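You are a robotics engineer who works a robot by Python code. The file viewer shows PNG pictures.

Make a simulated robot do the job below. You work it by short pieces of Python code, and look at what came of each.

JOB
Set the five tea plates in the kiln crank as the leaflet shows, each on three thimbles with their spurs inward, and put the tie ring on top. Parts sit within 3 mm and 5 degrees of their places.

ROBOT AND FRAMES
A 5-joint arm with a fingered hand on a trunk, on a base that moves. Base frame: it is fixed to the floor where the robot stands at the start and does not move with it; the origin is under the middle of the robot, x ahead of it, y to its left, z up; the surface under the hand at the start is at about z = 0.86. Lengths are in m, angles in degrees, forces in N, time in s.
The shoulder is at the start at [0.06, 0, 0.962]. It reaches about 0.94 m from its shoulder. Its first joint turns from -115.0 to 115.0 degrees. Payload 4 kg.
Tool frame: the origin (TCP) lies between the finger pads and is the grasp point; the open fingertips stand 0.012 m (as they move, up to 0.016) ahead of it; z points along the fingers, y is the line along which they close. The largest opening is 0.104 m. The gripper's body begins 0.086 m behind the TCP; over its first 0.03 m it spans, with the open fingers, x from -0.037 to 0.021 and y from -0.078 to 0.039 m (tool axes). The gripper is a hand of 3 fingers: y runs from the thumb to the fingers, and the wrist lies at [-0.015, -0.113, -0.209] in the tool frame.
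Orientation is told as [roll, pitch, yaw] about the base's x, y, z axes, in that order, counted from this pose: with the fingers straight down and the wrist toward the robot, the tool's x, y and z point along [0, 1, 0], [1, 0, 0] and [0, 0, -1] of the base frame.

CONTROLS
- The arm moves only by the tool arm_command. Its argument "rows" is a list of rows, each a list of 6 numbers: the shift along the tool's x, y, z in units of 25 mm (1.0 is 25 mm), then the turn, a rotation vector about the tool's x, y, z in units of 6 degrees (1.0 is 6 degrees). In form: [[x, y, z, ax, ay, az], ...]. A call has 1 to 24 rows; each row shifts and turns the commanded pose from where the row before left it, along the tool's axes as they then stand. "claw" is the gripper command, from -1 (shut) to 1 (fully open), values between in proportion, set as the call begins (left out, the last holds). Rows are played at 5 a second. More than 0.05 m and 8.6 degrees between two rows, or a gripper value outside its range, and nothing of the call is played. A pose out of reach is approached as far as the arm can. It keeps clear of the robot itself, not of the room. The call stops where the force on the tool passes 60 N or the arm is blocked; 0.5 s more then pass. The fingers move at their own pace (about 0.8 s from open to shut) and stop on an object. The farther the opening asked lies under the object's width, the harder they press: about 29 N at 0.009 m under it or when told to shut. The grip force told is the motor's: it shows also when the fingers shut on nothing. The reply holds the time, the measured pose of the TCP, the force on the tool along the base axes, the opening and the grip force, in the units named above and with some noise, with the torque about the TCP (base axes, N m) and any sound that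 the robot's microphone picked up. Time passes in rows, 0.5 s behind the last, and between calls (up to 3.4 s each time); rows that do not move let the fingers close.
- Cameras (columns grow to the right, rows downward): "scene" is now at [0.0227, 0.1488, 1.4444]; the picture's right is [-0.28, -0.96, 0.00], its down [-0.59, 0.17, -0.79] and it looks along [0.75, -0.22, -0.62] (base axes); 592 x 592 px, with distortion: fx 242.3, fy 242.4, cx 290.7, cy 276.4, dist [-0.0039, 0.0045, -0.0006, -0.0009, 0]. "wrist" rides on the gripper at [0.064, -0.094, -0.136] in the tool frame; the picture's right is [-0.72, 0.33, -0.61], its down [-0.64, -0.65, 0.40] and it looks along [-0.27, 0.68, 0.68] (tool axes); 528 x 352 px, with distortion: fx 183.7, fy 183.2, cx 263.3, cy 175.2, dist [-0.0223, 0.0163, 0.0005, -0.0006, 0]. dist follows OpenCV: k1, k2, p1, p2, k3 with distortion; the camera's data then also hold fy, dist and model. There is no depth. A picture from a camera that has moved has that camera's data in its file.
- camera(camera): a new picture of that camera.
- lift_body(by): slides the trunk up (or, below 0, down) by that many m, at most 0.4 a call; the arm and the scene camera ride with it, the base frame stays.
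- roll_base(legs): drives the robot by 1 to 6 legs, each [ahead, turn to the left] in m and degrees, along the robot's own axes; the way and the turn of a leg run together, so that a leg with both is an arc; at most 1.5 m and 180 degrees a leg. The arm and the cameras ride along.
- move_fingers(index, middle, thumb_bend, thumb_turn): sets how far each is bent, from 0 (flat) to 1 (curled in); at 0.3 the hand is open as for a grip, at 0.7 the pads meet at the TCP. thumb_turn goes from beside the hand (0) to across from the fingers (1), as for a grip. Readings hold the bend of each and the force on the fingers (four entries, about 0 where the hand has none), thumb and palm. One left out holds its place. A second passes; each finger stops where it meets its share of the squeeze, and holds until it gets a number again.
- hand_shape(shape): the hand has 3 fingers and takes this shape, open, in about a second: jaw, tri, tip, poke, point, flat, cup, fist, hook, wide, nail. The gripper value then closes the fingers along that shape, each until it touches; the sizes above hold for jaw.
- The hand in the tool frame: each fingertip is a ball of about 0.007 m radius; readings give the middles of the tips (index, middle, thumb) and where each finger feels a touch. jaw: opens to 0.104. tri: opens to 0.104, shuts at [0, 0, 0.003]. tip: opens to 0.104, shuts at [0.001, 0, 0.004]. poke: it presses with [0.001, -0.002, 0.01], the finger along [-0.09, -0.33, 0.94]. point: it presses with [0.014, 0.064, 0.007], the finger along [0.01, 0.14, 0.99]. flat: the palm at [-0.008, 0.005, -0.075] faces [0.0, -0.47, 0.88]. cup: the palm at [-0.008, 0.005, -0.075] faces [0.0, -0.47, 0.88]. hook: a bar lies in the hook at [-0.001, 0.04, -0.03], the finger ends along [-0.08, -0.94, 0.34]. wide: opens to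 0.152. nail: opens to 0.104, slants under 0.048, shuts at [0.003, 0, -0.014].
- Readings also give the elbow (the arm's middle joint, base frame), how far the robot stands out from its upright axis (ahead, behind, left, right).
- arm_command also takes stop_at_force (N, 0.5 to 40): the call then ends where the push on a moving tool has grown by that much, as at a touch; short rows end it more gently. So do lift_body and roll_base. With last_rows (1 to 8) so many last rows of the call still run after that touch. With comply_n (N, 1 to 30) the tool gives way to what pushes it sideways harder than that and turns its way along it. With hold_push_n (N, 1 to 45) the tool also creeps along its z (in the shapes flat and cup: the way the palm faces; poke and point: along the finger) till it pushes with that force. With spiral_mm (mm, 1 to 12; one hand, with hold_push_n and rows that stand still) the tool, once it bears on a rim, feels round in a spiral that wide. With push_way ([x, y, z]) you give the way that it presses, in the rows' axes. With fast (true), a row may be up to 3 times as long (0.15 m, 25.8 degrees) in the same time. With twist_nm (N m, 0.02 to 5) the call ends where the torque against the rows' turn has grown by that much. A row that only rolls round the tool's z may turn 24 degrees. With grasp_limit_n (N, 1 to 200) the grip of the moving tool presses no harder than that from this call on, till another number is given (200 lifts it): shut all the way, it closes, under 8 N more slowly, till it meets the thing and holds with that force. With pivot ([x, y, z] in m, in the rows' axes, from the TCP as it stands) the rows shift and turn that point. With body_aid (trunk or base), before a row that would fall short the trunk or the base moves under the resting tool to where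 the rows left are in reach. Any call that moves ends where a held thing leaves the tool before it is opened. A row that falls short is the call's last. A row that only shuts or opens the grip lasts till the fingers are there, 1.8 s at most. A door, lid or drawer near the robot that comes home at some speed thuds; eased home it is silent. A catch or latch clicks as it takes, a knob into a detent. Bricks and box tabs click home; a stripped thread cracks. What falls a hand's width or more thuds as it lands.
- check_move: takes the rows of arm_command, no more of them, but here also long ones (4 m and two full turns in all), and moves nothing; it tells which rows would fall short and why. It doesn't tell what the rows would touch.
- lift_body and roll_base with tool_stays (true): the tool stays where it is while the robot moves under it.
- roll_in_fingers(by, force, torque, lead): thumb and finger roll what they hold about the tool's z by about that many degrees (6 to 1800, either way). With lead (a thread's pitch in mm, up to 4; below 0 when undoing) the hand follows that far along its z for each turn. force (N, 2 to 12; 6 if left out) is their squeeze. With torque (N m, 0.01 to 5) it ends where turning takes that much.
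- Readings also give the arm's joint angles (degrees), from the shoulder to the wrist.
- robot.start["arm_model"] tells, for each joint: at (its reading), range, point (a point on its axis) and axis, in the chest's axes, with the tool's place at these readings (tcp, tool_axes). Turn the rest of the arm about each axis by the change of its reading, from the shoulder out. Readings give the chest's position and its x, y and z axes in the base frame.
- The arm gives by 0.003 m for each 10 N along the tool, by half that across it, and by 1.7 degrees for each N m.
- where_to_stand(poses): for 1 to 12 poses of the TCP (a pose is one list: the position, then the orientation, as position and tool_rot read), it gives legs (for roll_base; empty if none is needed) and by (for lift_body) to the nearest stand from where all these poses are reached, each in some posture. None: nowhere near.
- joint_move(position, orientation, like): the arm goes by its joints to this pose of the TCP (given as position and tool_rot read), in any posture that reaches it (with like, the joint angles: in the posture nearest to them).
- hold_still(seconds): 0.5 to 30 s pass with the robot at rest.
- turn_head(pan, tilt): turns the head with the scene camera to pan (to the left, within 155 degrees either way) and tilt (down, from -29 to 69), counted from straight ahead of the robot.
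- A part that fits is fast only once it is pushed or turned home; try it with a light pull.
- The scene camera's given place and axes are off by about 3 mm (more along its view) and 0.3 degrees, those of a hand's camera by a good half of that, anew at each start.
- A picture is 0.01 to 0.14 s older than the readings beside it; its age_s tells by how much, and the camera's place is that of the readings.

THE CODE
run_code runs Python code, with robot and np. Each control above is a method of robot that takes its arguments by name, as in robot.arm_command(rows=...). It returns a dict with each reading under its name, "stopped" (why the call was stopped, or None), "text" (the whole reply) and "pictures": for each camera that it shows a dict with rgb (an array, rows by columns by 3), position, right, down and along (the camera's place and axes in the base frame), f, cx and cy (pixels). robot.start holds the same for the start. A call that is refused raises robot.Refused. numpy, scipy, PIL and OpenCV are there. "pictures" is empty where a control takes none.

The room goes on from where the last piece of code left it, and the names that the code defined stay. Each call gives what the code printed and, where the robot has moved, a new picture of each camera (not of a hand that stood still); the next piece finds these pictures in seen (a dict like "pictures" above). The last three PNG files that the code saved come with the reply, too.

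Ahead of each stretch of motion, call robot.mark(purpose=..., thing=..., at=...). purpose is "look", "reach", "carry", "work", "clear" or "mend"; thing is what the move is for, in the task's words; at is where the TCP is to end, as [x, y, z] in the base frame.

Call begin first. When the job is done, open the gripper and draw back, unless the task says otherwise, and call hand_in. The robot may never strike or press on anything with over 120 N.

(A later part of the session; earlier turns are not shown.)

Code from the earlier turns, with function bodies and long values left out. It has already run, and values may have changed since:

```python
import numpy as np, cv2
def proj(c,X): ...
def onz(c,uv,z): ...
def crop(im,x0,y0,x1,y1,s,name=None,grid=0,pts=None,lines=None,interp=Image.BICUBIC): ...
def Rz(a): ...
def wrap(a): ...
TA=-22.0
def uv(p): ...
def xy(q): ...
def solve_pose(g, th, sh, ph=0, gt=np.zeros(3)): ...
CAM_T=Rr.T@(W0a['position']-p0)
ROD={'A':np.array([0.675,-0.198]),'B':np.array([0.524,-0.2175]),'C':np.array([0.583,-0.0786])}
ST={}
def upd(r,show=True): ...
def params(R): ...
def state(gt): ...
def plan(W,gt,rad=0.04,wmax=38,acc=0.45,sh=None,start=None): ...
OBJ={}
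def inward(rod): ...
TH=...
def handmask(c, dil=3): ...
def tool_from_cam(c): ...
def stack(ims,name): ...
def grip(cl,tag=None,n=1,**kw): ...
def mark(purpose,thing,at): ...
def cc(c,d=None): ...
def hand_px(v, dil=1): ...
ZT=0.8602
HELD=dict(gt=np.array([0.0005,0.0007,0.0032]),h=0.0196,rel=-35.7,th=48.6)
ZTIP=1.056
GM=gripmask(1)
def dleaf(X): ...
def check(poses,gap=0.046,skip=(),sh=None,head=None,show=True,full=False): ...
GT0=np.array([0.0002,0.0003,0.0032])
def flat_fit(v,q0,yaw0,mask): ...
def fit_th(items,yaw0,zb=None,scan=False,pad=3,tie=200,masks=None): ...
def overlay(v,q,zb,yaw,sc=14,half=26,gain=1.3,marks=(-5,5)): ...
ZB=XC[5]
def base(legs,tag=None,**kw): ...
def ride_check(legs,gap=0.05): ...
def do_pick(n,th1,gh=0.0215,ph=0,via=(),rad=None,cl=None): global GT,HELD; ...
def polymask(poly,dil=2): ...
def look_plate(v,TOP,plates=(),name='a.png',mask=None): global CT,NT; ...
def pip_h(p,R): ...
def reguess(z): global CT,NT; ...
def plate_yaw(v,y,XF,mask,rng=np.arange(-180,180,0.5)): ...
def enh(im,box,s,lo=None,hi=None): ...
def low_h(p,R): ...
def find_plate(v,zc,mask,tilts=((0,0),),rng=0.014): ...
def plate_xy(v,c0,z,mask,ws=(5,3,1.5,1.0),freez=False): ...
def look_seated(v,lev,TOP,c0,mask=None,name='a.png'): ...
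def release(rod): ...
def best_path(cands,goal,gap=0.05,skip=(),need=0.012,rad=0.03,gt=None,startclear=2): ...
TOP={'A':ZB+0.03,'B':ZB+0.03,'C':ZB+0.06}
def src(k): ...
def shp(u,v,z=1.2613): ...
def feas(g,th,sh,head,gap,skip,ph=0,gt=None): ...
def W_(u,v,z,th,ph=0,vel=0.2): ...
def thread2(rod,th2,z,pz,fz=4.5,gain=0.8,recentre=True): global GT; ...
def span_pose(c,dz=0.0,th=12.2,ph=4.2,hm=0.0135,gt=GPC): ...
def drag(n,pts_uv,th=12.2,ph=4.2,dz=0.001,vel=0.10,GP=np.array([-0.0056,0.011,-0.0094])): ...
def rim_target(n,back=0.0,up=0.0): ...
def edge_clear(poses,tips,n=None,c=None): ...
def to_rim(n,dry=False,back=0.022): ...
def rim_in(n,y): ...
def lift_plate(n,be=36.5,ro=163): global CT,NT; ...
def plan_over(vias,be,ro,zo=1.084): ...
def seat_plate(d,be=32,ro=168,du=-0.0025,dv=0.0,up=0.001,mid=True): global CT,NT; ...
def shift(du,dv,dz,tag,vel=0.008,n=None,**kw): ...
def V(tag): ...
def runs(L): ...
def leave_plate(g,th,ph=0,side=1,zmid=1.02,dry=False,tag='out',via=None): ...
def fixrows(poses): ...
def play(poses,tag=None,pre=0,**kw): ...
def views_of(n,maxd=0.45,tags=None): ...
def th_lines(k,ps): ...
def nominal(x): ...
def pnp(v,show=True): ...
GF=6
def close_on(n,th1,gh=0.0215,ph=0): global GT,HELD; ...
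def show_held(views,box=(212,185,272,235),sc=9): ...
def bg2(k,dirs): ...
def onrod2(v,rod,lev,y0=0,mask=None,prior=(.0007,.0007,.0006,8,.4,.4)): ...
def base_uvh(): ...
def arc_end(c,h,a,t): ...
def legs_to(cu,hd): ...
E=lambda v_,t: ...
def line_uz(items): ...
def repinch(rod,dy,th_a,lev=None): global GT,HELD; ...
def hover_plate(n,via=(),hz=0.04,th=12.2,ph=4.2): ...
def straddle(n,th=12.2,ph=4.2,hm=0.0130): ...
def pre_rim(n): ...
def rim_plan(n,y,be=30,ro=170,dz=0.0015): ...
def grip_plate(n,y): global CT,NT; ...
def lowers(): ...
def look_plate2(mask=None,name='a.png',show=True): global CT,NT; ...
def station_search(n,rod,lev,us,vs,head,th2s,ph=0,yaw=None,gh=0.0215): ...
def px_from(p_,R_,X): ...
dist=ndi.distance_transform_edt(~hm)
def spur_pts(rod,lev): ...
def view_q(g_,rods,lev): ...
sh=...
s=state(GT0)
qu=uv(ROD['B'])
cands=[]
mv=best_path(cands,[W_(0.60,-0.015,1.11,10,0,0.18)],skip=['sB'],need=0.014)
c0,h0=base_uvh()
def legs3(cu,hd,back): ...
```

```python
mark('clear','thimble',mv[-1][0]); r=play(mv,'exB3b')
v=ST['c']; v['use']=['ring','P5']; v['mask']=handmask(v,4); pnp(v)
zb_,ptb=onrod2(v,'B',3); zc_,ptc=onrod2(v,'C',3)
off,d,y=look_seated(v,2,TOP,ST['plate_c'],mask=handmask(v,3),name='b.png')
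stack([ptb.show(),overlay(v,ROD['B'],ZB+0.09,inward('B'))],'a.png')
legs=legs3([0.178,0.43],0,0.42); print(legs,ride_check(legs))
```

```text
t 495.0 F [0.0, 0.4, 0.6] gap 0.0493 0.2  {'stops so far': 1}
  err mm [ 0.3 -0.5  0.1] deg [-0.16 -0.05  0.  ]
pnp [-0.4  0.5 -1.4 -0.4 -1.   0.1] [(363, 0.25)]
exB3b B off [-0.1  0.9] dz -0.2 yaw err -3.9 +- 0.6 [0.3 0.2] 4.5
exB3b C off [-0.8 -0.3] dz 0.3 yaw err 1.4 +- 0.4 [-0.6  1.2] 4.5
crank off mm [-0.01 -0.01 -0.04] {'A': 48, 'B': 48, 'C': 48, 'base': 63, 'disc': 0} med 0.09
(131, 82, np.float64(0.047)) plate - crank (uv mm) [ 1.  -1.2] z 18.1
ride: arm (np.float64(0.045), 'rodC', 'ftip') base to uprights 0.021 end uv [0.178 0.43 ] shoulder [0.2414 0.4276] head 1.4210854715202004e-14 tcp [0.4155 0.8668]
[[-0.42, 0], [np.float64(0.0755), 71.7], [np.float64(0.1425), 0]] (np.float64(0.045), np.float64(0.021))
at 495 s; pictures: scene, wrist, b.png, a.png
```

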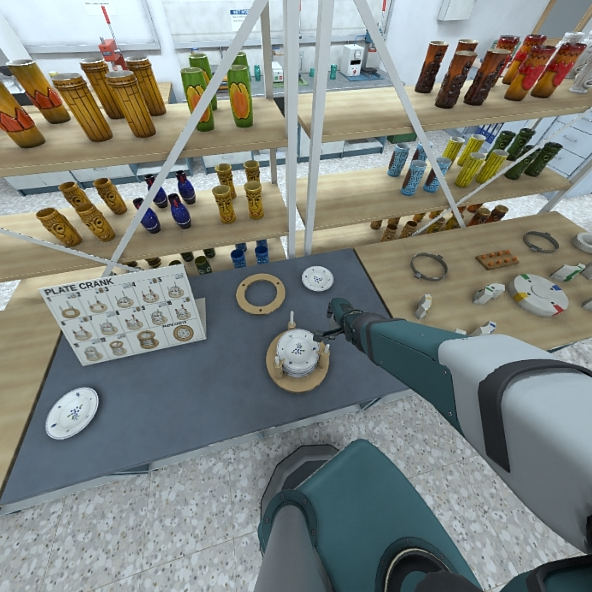

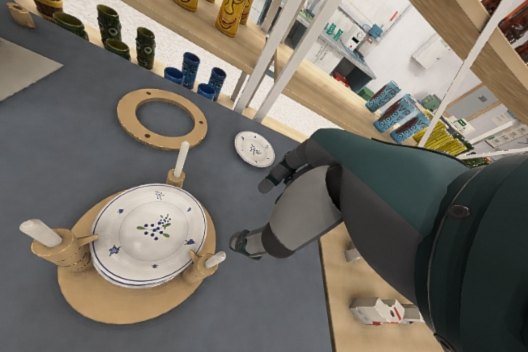

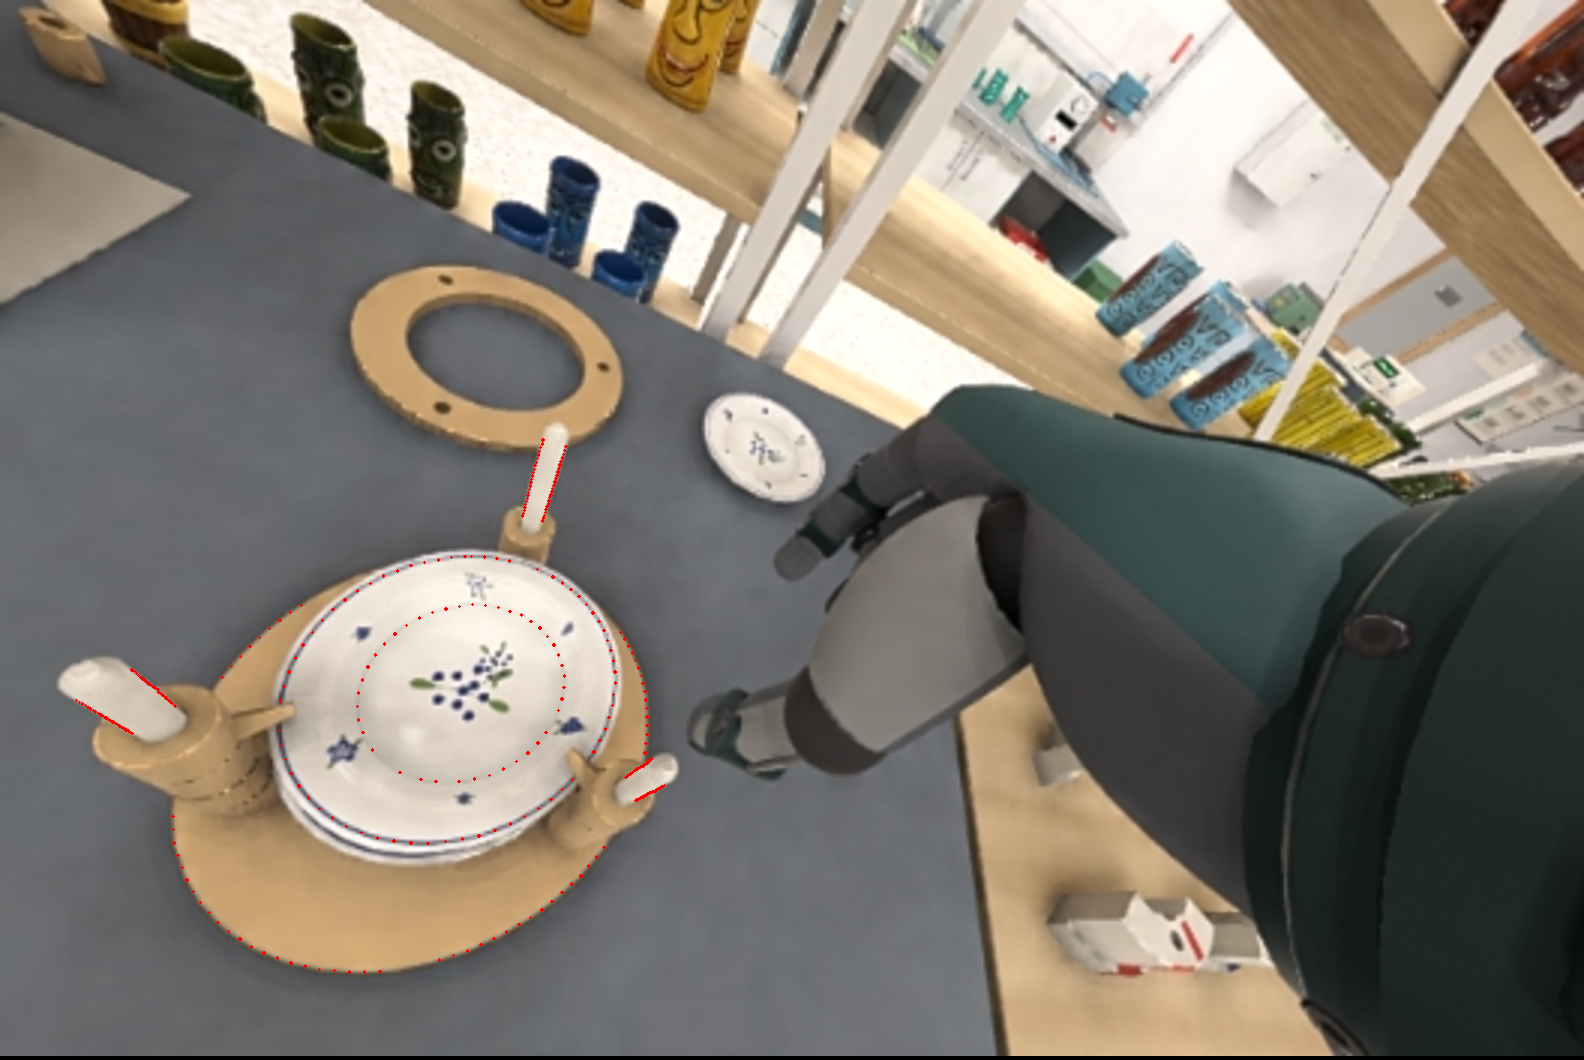

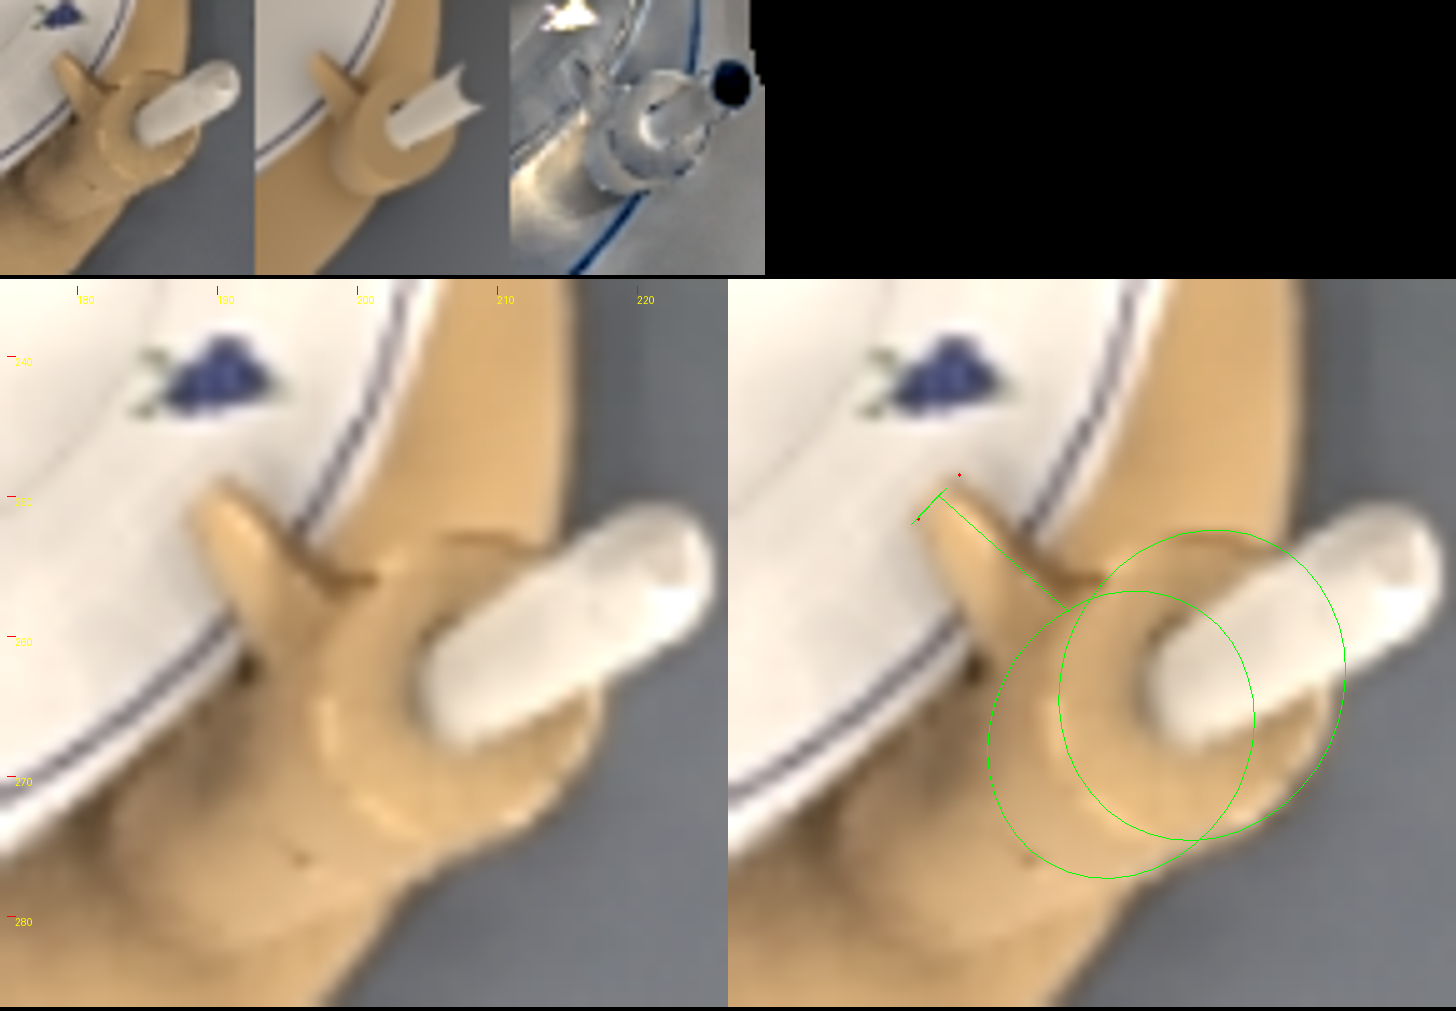

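```python
ims=[]
for tg_ in ('reB','turnB','relB3','exB3b','exC3'):
    v=V(tg_); v['use']=['ring','P5']; v['mask']=handmask(v,4); pnp(v)
    for pr in ((.0007,.0007,.0006,8,.4,.4),(.0003,.0003,.0003,8,.2,.2)):
        zf,pt=onrod2(v,'B',3,mask=(GM if tg_=='turnB' else None),prior=pr)
    if tg_ in('relB3','turnB','reB'): ims.append(overlay(v,zf[:2],zf[2],inward('B')))
stack(ims,'a.png')
```

```text
pnp [-0.5  0.3 -0.1 -0.5 -0.9  0.9] [(280, 0.25)]
reB B off [-0.5  0.1] dz -0.2 yaw err -4.0 +- 0.4 [0.2 0.2] 3.3
reB B off [-0.3 -0.1] dz -0.4 yaw err -3.9 +- 0.4 [ 0.1 -0. ] 3.3
pnp [-0.2  0.3 -0.8 -0.4 -1.  -0.7] [(274, 0.27)]
turnB B off [0.2 0.1] dz -0.7 yaw err -0.9 +- 0.5 [0.7 0.1] 4.0
turnB B off [0.2 0.1] dz -0.4 yaw err -0.8 +- 0.5 [0.2 0. ] 4.0
pnp [-0.1  0.3 -0.5 -0.7 -0.8  0.3] [(284, 0.26)]
relB3 B off [0.1 0.2] dz -1.0 yaw err -1.5 +- 0.5 [0.4 0.2] 3.6
relB3 B off [0.  0.2] dz -0.4 yaw err -0.8 +- 0.4 [0.1 0.1] 3.6
pnp [-0.4  0.5 -1.4 -0.4 -1.   0.1] [(362, 0.25)]
exB3b B off [-0.1  1. ] dz -0.1 yaw err -4.0 +- 0.6 [0.4 0.2] 4.5
exB3b B off [0.  0.5] dz -0.5 yaw err -3.0 +- 0.5 [-0.   0.1] 4.5
pnp [ 0.3  0.3 -0.8  0.2 -1.9 -1.2] [(368, 0.34)]
exC3 B off [-0.6  0.3] dz -0.2 yaw err -6.3 +- 0.5 [0.5 0.3] 4.3
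exC3 B off [-0.5  0.1] dz -0.3 yaw err -5.9 +- 0.5 [0.1 0.1] 4.3
at 495 s; pictures: none, as the robot has not moved
```

```python
mark('reach','thimble',np.r_[TH['L5'][:2],ZT+0.0215])
r=base(legs,'rideL5'); print(r['stopped'],base_uvh())
```

```text
t 501.9 stop None p [0.7089, 0.6414, 1.1119] [9.9, -0.2, 30.0] F [-0.2, 0.2, 0.4] [0.04, 0.01, -0.01] gap 0.0493 0.1
base [0.3239, 0.3226, -22.2] shoulder uv [0.24  0.423] 1.261958 head -0.1999999999999993 q [-65.3, 13.2, 0.0, 131.4, 0.0, -2.8, 16.3] {'stops so far': 1}
None (array([0.1795, 0.4204]), -0.1999999999999993)
at 502 s; pictures: scene, wrist
```

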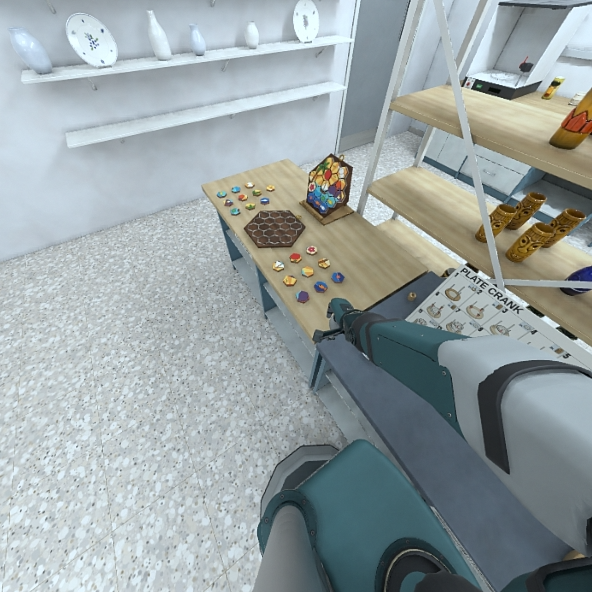

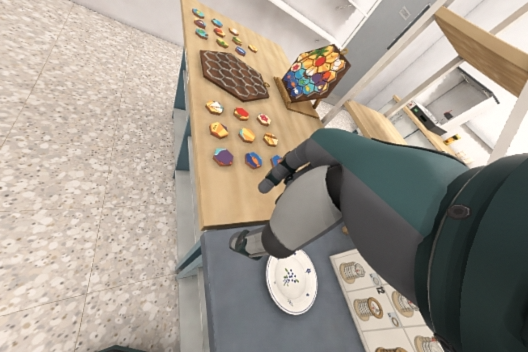

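```python
mark('look','thimble',ST['p'])
r=robot.turn_head(pan=0,tilt=48); upd(r,False)
X5=np.r_[TH['L5'][:2],ZT+0.03]; a=np.radians(19+TA); S5=np.r_[np.array(TH['L5'][:2])+0.029*np.array([np.cos(a),np.sin(a)]),ZT+0.016]
for g_ in ([0.80,0.87,1.0,-30],[0.85,0.88,1.0,-30],[0.87,0.87,0.98,-30],[0.87,0.87,0.98,-45],[0.88,0.87,0.96,-50],[0.888,0.857,0.935,-58],[0.86,0.89,1.02,-15],[0.88,0.89,1.0,-25]):
    p_,R_,yw,al=solve_pose(np.r_[xy(g_[:2]),g_[2]],g_[3],ST['sh'],0,GT0); P2=px_from(p_,R_,[X5,S5]); dd=X5-(p_+R_@CAM_T)
    print(g_,feas([*xy(g_[:2]),g_[2]],g_[3],ST['sh'],ST['head'],0.05,[])[:2],P2.round(0).tolist(),[round(float(dist[int(np.clip(q[1],0,351)),int(np.clip(q[0],0,527))])) for q in P2],'az',round(np.degrees(np.arctan2(*uv(dd[:2])[::-1]))),'dep',round(np.degrees(np.arcsin(-dd[2]/np.linalg.norm(dd)))),round(np.linalg.norm(dd),3))
```

```text
[0.8, 0.87, 1.0, -30] (np.float64(0.05604602938190043), 'leaf:ttip') [[217.0, 236.0], [222.0, 234.0]] [11, 6] az 10 dep 40 0.311
[0.85, 0.88, 1.0, -30] (np.float64(0.042017390644605), 'leaf:ttip') [[193.0, 232.0], [201.0, 230.0]] [35, 27] az 9 dep 46 0.274
[0.87, 0.87, 0.98, -30] (np.float64(0.02486948851328953), 'leaf:thumb') [[197.0, 221.0], [205.0, 219.0]] [34, 27] az 12 dep 46 0.247
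[0.87, 0.87, 0.98, -45] (np.float64(0.021330416734862925), 'leaf:thumb') [[181.0, 210.0], [187.0, 211.0]] [53, 48] az 18 dep 38 0.234
[0.88, 0.87, 0.96, -50] (np.float64(0.01810949185538508), 'leaf:thumb') [[189.0, 206.0], [192.0, 208.0]] [48, 46] az 21 dep 32 0.21
[0.888, 0.857, 0.935, -58] (np.float64(0.004088037977281604), 'leaf:thumb') [[214.0, 195.0], [209.0, 197.0]] [40, 42] az 27 dep 20 0.191
[0.86, 0.89, 1.02, -15] (np.float64(0.057167148075275086), 'leaf:ttip') [[201.0, 245.0], [212.0, 238.0]] [25, 15] az -3 dep 57 0.296
[0.88, 0.89, 1.0, -25] (np.float64(0.04610367759606517), 'leaf:thumb') [[180.0, 238.0], [192.0, 233.0]] [47, 35] az 3 dep 54 0.259
at 504 s; pictures: scene, wrist
```

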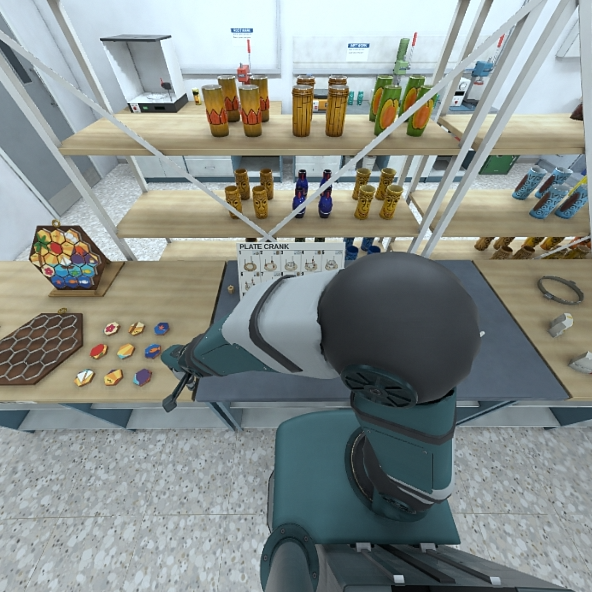

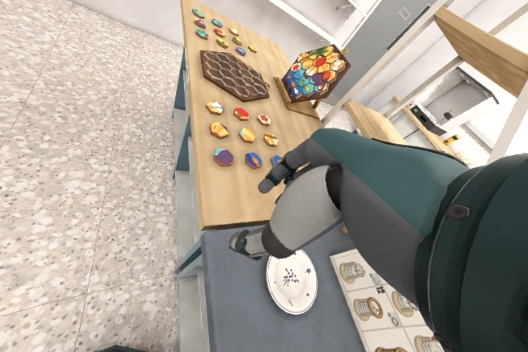

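```python
mv=plan([W_(0.74,0.90,1.06,-15,0,0.24),W_(0.88,0.885,0.995,-27,0,0.15)],GT0,rad=0.08); c_=check(mv,0.05); assert c_[0]>0.02 and c_[1]>1
mark('reach','thimble',np.r_[TH['L5'][:2],ZT+0.0215]); play(mv,'hovL5')
z,sd,rms,pats=fit_th([(ST['c'],TH['L5'][:2])],TH['L5'][2],scan=True); print(z,sd,rms,uv(z[1:3]),z[0]-TA)
k=cc(ST['c']); Lp=np.array([[*xy([0.769+0.151*t,0.80]),ZT+0.2633*t] for t in np.linspace(0,1,12)]+[[*xy([0.769+0.189*t,0.80]),ZT] for t in np.linspace(0,1,8)])
stack([pats[0].show(),np.array(crop(ST['c']['rgb'],0,0,528,352,2,pts=proj(k,Lp)))],'a.png')
```

```text
15 rows; joint margins [ 47.  32.  16. 102. 132.] | clear: leaf 40(thumb@14) L5 97(ttip@14) table 127(ftip@14) P1 182(ttip@8) shelf 215(ftip@14)
t 507.7 F [0.3, -0.2, -0.1] gap 0.0493 0.1  {'stops so far': 1}
  err mm [-2.1 -0.5 -1.9] deg [ 0.02 -0.22 -0.08]
[355.0462   1.1445   0.4611] [0.4037 0.     0.    ] 2.281069976454528 [0.8884 0.8562] 377.0461877001204
at 508 s; pictures: scene, wrist, a.png
```

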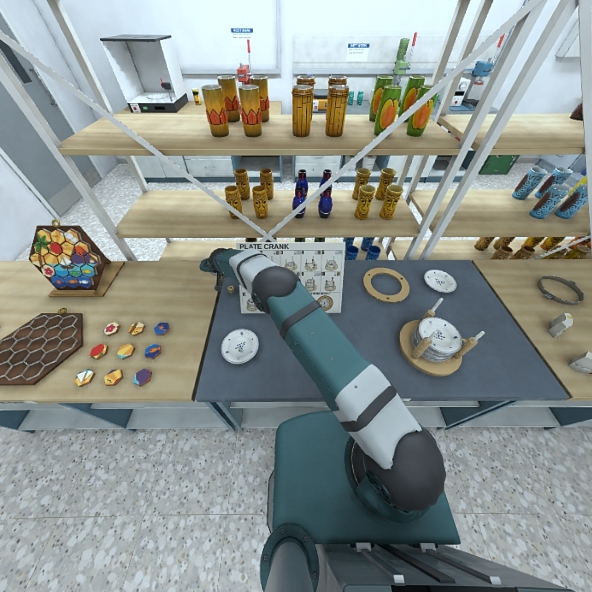

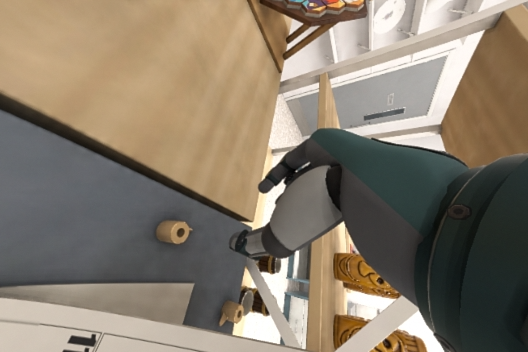

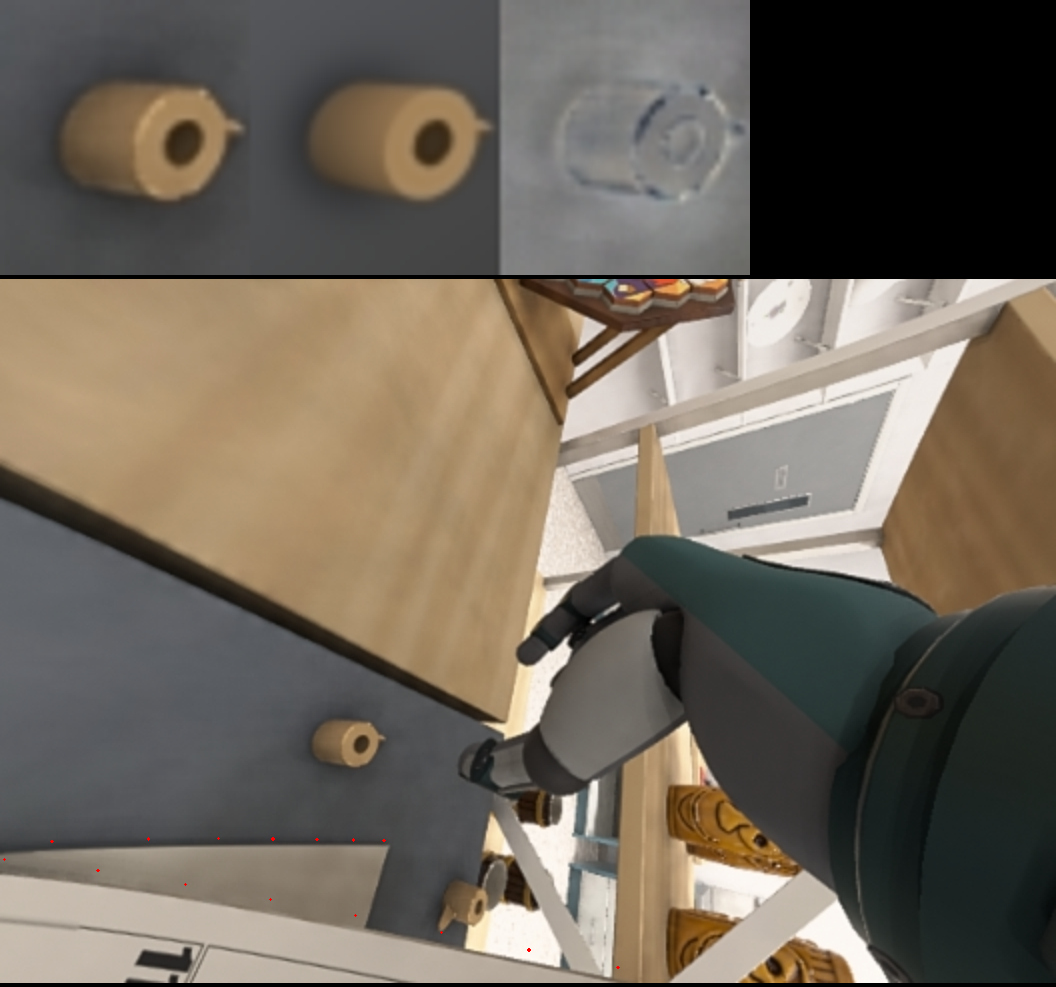

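```python
TH['L5']=[z[1],z[2],float(wrap(z[0]))]; OBJ['L5']=(np.array(z[1:3]),0.02,0.89)
v=ST['c']; k=cc(v)
z2,sd,rms,pats=fit_th([(v,np.array([240.,312.5]))],None); print('X2',uv(z2[1:3]),wrap(z2[0]-TA),sd[0],rms)
im=np.array(crop(np.clip(v['rgb']*1.3,0,255),0,80,264,352,5,grid=20))
stack([pats[0].show(),im],'a.png')
print(uv(onz(k,np.array([[0,108.5],[100,156],[200,203],[245,222]]),ZT)[:,:2]))
print(uv(onz(k,np.array([[0,93],[100,144],[200,195],[250,220]]),ZT)[:,:2]))
print('base plate',uv(onz(k,np.array([[194,283],[100,283.3],[20,286]]),ZT+0.002)[:,:2]))
```

```text
X2 [1.0554 0.7566] -147.67160733849414 0.4313177967736279 2.4451229277303295
[[0.7297 0.9094]
 [0.7904 0.9075]
 [0.9291 0.9073]
 [1.0607 0.9112]]
[[0.7248 0.9197]
 [0.7852 0.9185]
 [0.9241 0.9188]
 [1.0781 0.9202]]
base plate [[0.9626 0.7968]
 [0.8431 0.797 ]
 [0.7947 0.7972]]
at 508 s; pictures: a.png
```

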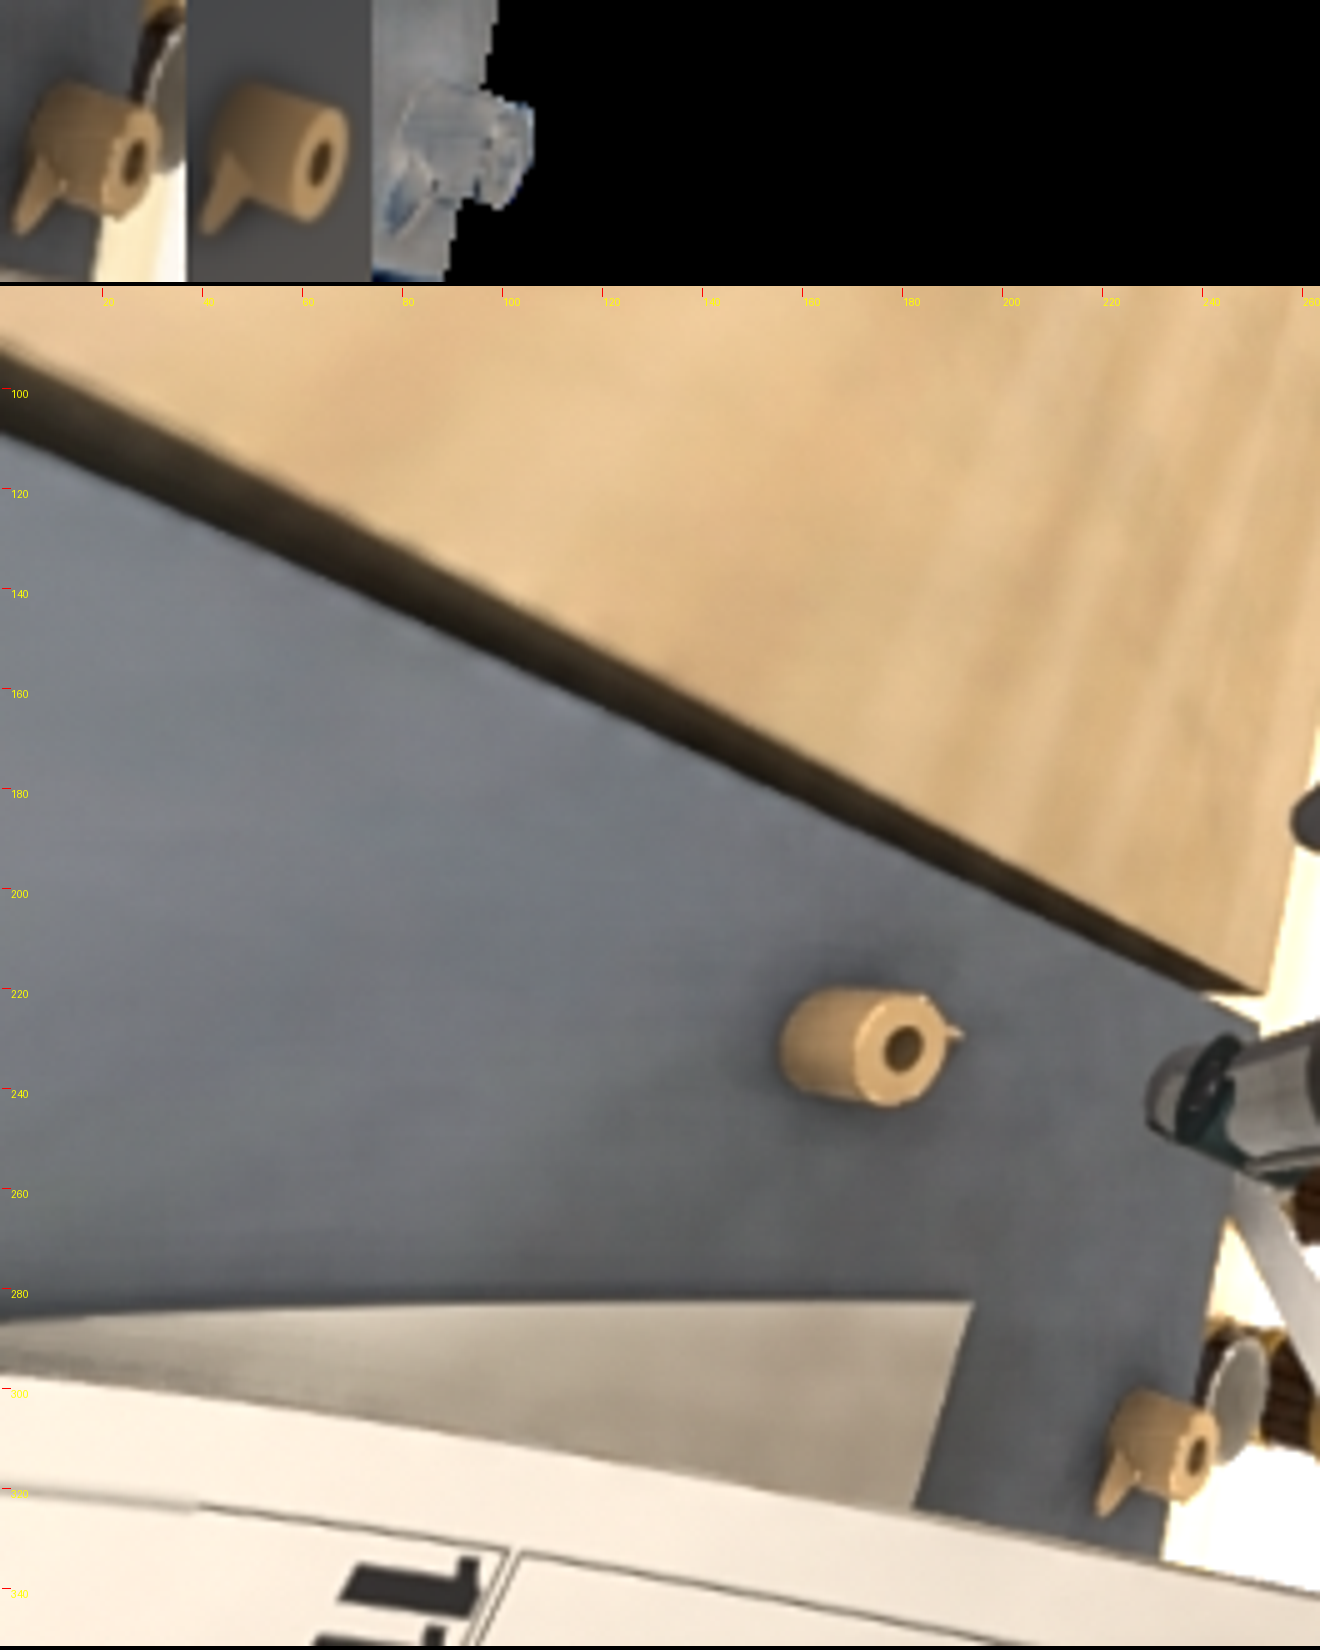

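```python
TH['X2']=[z2[1],z2[2],float(wrap(z2[0]))]; OBJ['X2']=(np.array(z2[1:3]),0.02,0.89)
q=uv(TH['L5'][:2]); gh=0.0215
for ph_,t1 in ((5,-60),(5,-56),(5,-52)):
  cands=[]
  for du in (0,0.01,0.02,0.03):
    for dv in (0.0,0.006,0.012):
      for tm in (-40,-48,t1):
        cands.append([W_(q[0]+du,q[1]+dv+0.01,0.95,tm,ph_,0.12),W_(q[0]+du*0.7,q[1]+dv*0.6,0.912,0.5*(tm+t1),ph_,0.08)])
  mv=best_path(cands,[W_(q[0],q[1],ZT+gh,t1,ph_,0.05)],gap=0.046,skip=['L5'],need=0.016); c_=check(mv,0.046)
```

```text
best 11.2 ('table', 'ftip') 9 rows [([0.888, 0.866], [0.95, -40.0, 5.0]), ([0.888, 0.856], [0.912, -50.0, 5.0])]
9 rows; joint margins [75. 74. 53. 87. 97.] | clear: L5 2(ftip@8) table 11(ftip@8) leaf 13(thumb@4) P1 28(cam@8) X2 154(ttip@8)
best 11.2 ('table', 'ftip') 9 rows [([0.888, 0.866], [0.95, -40.0, 5.0]), ([0.888, 0.856], [0.912, -48.0, 5.0])]
9 rows; joint margins [ 75.  75.  53.  92. 100.] | clear: L5 2(ftip@8) table 11(ftip@8) leaf 13(thumb@4) P1 35(cam@8) X2 155(ttip@8)
best 11.2 ('table', 'ftip') 9 rows [([0.888, 0.866], [0.95, -40.0, 5.0]), ([0.888, 0.856], [0.912, -46.0, 5.0])]
9 rows; joint margins [ 75.  75.  53.  97. 103.] | clear: L5 2(ftip@8) table 11(ftip@8) leaf 13(thumb@4) P1 44(cam@8) X2 156(ttip@8)
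at 508 s; pictures: none, as the robot has not moved
```

```python
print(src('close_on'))
zz=do_pick('L5',-60,gh=0.0215,ph=5,via=[W_(q[0],q[1]+0.011,0.95,-40,5,0.12),W_(q[0],q[1],0.912,-50,5,0.07)]); vgrip=ST['c']; print(HELD, wrap(TH['L5'][2]-params(ST['R'])[0]))
```

```text
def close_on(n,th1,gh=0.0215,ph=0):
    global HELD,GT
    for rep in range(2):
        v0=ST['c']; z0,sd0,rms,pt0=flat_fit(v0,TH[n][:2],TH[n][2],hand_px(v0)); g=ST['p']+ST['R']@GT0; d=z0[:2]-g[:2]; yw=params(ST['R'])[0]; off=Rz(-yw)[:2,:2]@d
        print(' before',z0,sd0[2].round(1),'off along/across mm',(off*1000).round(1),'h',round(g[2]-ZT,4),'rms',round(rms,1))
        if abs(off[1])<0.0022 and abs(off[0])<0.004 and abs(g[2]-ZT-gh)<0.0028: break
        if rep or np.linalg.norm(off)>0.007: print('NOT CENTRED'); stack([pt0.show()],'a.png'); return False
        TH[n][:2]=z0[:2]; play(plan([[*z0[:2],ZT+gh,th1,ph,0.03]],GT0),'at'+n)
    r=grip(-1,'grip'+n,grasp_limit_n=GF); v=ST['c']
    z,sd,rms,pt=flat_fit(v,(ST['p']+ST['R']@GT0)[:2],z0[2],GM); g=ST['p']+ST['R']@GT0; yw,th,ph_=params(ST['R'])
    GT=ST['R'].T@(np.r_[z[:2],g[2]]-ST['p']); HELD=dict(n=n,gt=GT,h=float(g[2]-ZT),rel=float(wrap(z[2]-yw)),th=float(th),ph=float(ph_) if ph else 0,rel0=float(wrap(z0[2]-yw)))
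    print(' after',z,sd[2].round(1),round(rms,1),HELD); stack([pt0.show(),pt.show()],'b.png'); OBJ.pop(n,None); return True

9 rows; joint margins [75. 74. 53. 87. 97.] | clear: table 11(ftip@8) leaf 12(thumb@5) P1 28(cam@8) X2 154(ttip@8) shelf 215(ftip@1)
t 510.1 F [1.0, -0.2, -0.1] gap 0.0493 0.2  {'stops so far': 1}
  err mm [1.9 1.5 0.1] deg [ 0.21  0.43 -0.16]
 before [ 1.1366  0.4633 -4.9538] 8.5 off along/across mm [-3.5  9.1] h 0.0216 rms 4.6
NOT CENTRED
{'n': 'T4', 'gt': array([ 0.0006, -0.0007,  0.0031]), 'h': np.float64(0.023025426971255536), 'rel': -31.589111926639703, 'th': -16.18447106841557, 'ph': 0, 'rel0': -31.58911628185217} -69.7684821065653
at 510 s; pictures: scene, wrist, a.png
```

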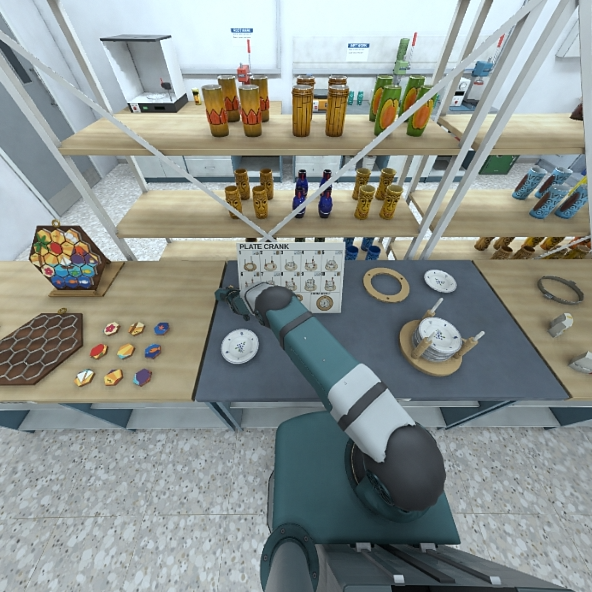

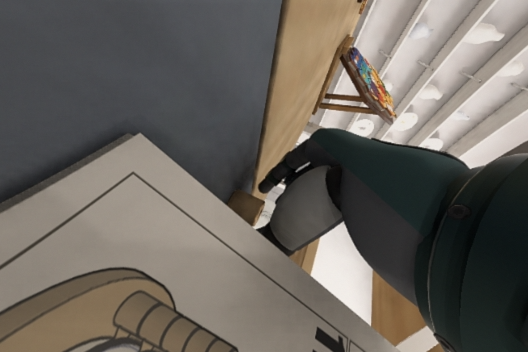

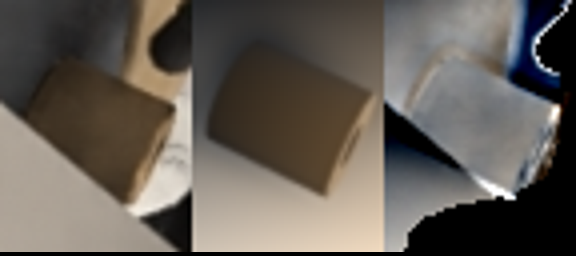

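```python
v=ST['c']; k=cc(v); print('cam uv',uv(k['position'][:2]),k['position'][2],'dleaf',dleaf(k['position'][None]))
print('leaf corner',uv(onz(k,np.array([[140.,133.]]),ZT+0.002)[:,:2]))
ML=polymask([(138,130),(0,210),(0,352),(395,352),(256,227)]) if 'polymask' in globals() else None
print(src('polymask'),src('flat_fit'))
stack([overlay(v,TH['L5'][:2],ZT,TH['L5'][2],gain=2.0)],'a.png')
```

```text
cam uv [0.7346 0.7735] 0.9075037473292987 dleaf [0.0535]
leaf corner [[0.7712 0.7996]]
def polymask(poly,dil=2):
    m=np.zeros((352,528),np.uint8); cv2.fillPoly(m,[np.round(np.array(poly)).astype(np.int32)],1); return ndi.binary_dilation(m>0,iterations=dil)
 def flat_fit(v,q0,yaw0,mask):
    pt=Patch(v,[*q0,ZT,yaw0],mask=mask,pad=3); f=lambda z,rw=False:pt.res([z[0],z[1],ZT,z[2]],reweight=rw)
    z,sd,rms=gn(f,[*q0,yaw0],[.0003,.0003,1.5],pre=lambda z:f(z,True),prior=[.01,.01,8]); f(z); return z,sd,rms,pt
at 510 s; pictures: a.png
```

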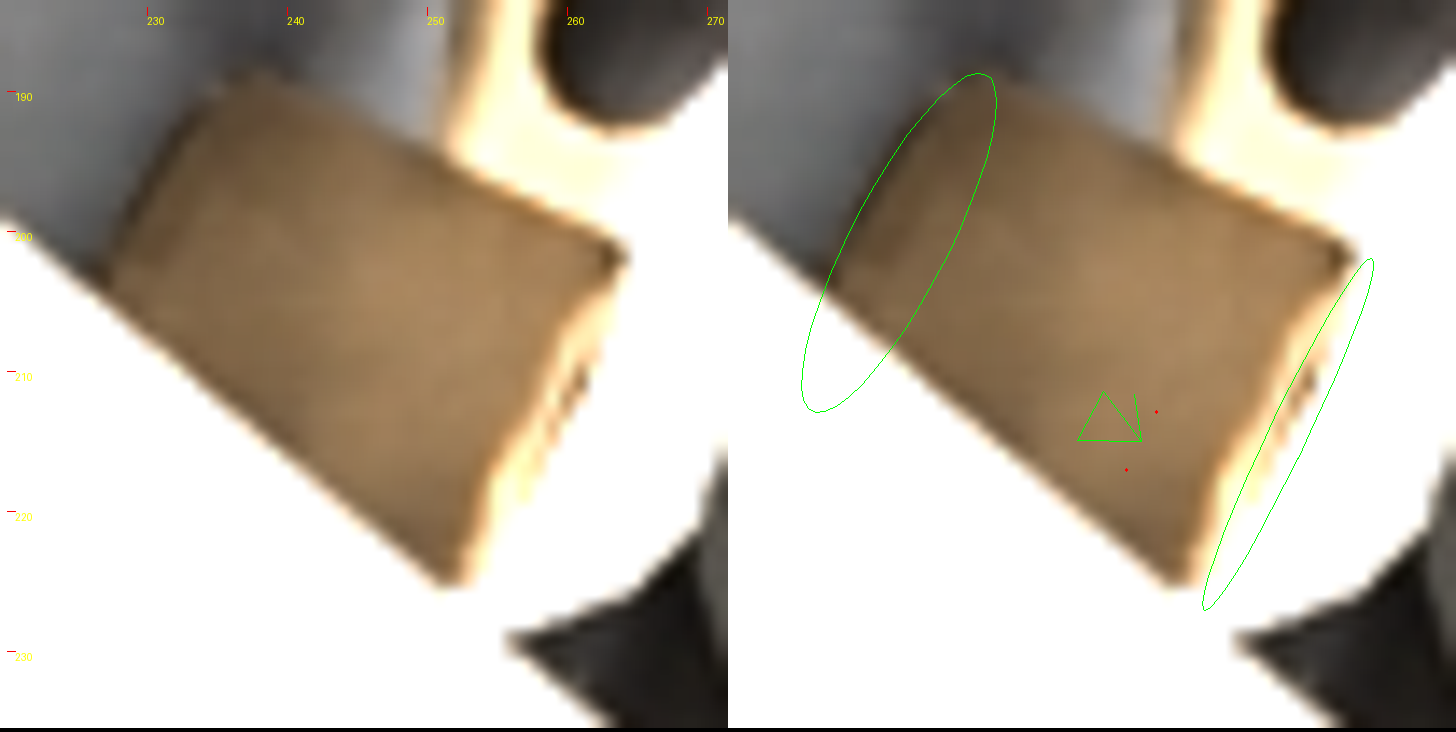

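```python
yw=params(ST['R'])[0]
for nm,(p_,R_) in (('readings',(ST['p'],ST['R'])),('cam',tool_from_cam(v))):
    g=p_+R_@GT0; print(nm,(Rz(-yw)[:2,:2]@(np.array(TH['L5'][:2])-g[:2])*1000).round(1),g[2]-ZT,params(R_))
z0,sd0,rms,pt0=flat_fit(v,TH['L5'][:2],TH['L5'][2],hand_px(v)|ML); print((z0[:2]-TH['L5'][:2])*1000,sd0,rms); stack([pt0.show()],'a.png')
```

```text
readings [-2.2  1. ] 0.021559111808721942 (np.float64(64.81466980668571), np.float64(-59.5156124653035), np.float64(4.992188855635589))
cam [-2.2  1. ] 0.021559111808721942 (np.float64(64.81466980668571), np.float64(-59.515612465303484), np.float64(4.992188855635589))
[-7.7254 -0.9987] [0.0003 0.0001 6.4579] 3.4954524623205776
at 510 s; pictures: a.png
```

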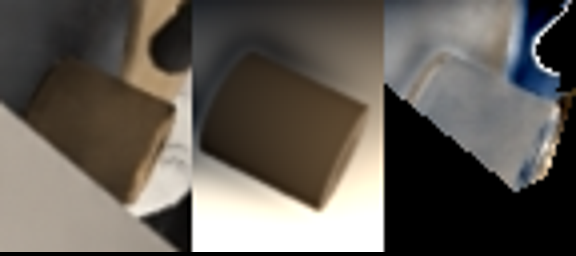

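```python
r=grip(-1,'gripL5',grasp_limit_n=GF); vgrip=v=ST['c']; g=ST['p']+ST['R']@GT0; yw,th_,ph_=params(ST['R'])
tips=np.array(r['fingertips']); mid=0.5*(tips[0]+tips[2]); print(mid)
GT=np.array([0.0003,mid[1]+0.0008,0.0031]); HELD=dict(n='L5',gt=GT,h=float(g[2]-ZT),rel=float(wrap(TH['L5'][2]-yw)),th=float(th_),ph=float(ph_),rel0=float(wrap(TH['L5'][2]-yw))); OBJ.pop('L5',None); REL=HELD['rel']; print(HELD)
stack([overlay(v,(ST['p']+ST['R']@GT)[:2],ZT,TH['L5'][2],gain=2.0)],'a.png')
s=state(GT); su=uv(s[:2])
for dv in (0.01,0.02,0.03):
  for du in (0,0.01,-0.02):
    via=[[*xy([su[0]+du*0.2,su[1]+0.3*dv]),s[2]+0.012],[*xy([su[0]+du,su[1]+dv+0.02]),s[2]+0.045],[*xy([0.80,0.90]),0.99],[*xy([0.66,0.80]),1.08],[*xy([0.66,0.35]),1.125]]
    zh=ZTIP+HELD['h']; W=[[*w,th_,ph_,0.2] for w in via]+[[*ROD['A'],zh+0.03,th_,ph_,0.2],[*ROD['A'],zh+0.008,th_,ph_,0.08]]
    poses=plan(W,GT,rad=[0.01,0.03,0.08,0.08,0.08,0.02,0]); print(du,dv,end=' '); c_=check(poses,0.026)
```

```text
t 511.8 stop None p [1.1429, 0.4638, 0.8838] [-59.5, 5.0, 64.9] F [0.7, -0.1, 0.5] [-0.03, -0.01, 0.0] gap 0.0226 5.8
  tips [[-0.0002, 0.0178, 0.004], [-0.0087, -0.0039, -0.0509], [0.0003, -0.0185, 0.0035]] ff [5.7, 0.1, 0.0, 0.0, 5.9, 0.1]
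[ 0.     -0.0003  0.0037]
{'n': 'L5', 'gt': array([0.0003, 0.0005, 0.0031]), 'h': 0.021601639852495524, 'rel': -69.75484471473803, 'th': -59.51613633602985, 'ph': 4.980966948108201, 'rel0': -69.75484471473803}
0 0.01 30 rows; joint margins [68. 29. -9. 63. 97.] | clear: table 21(ftip@0) leaf 21(thumb@0) rodA 24(ftip@29) P1 36(cam@0) rodC 54(cam@29)
0.01 0.01 30 rows; joint margins [68. 29. -9. 63. 97.] | clear: table 21(ftip@0) leaf 21(palm@0) rodA 24(ftip@29) P1 36(cam@0) rodC 54(cam@29)
-0.02 0.01 30 rows; joint margins [68. 29. -9. 63. 97.] | clear: leaf 20(thumb@0) table 20(ftip@0) rodA 24(ftip@29) P1 33(cam@0) rodC 54(cam@29)
0 0.02 30 rows; joint margins [68. 29. -9. 63. 97.] | clear: table 20(ftip@0) leaf 23(thumb@0) rodA 24(ftip@29) P1 35(cam@0) rodC 54(cam@29)
0.01 0.02 30 rows; joint margins [68. 29. -9. 63. 97.] | clear: table 20(ftip@0) leaf 22(palm@0) rodA 24(ftip@29) P1 36(cam@0) rodC 54(cam@29)
-0.02 0.02 30 rows; joint margins [68. 29. -9. 63. 97.] | clear: table 20(ftip@0) leaf 22(thumb@0) rodA 24(ftip@29) P1 33(cam@0) rodC 54(cam@29)
0 0.03 30 rows; joint margins [68. 29. -9. 63. 97.] | clear: table 19(ftip@0) leaf 23(palm@0) rodA 24(ftip@29) P1 35(cam@0) rodC 54(cam@29)
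0.01 0.03 31 rows; joint margins [68. 29. -9. 63. 97.] | clear: table 19(ftip@0) leaf 22(palm@0) rodA 24(ftip@30) P1 35(cam@0) rodC 54(cam@30)
-0.02 0.03 30 rows; joint margins [68. 29. -9. 63. 97.] | clear: table 19(ftip@0) leaf 23(thumb@0) rodA 24(ftip@29) P1 33(cam@0) rodC 54(cam@29)
at 512 s; pictures: scene, wrist, a.png
```

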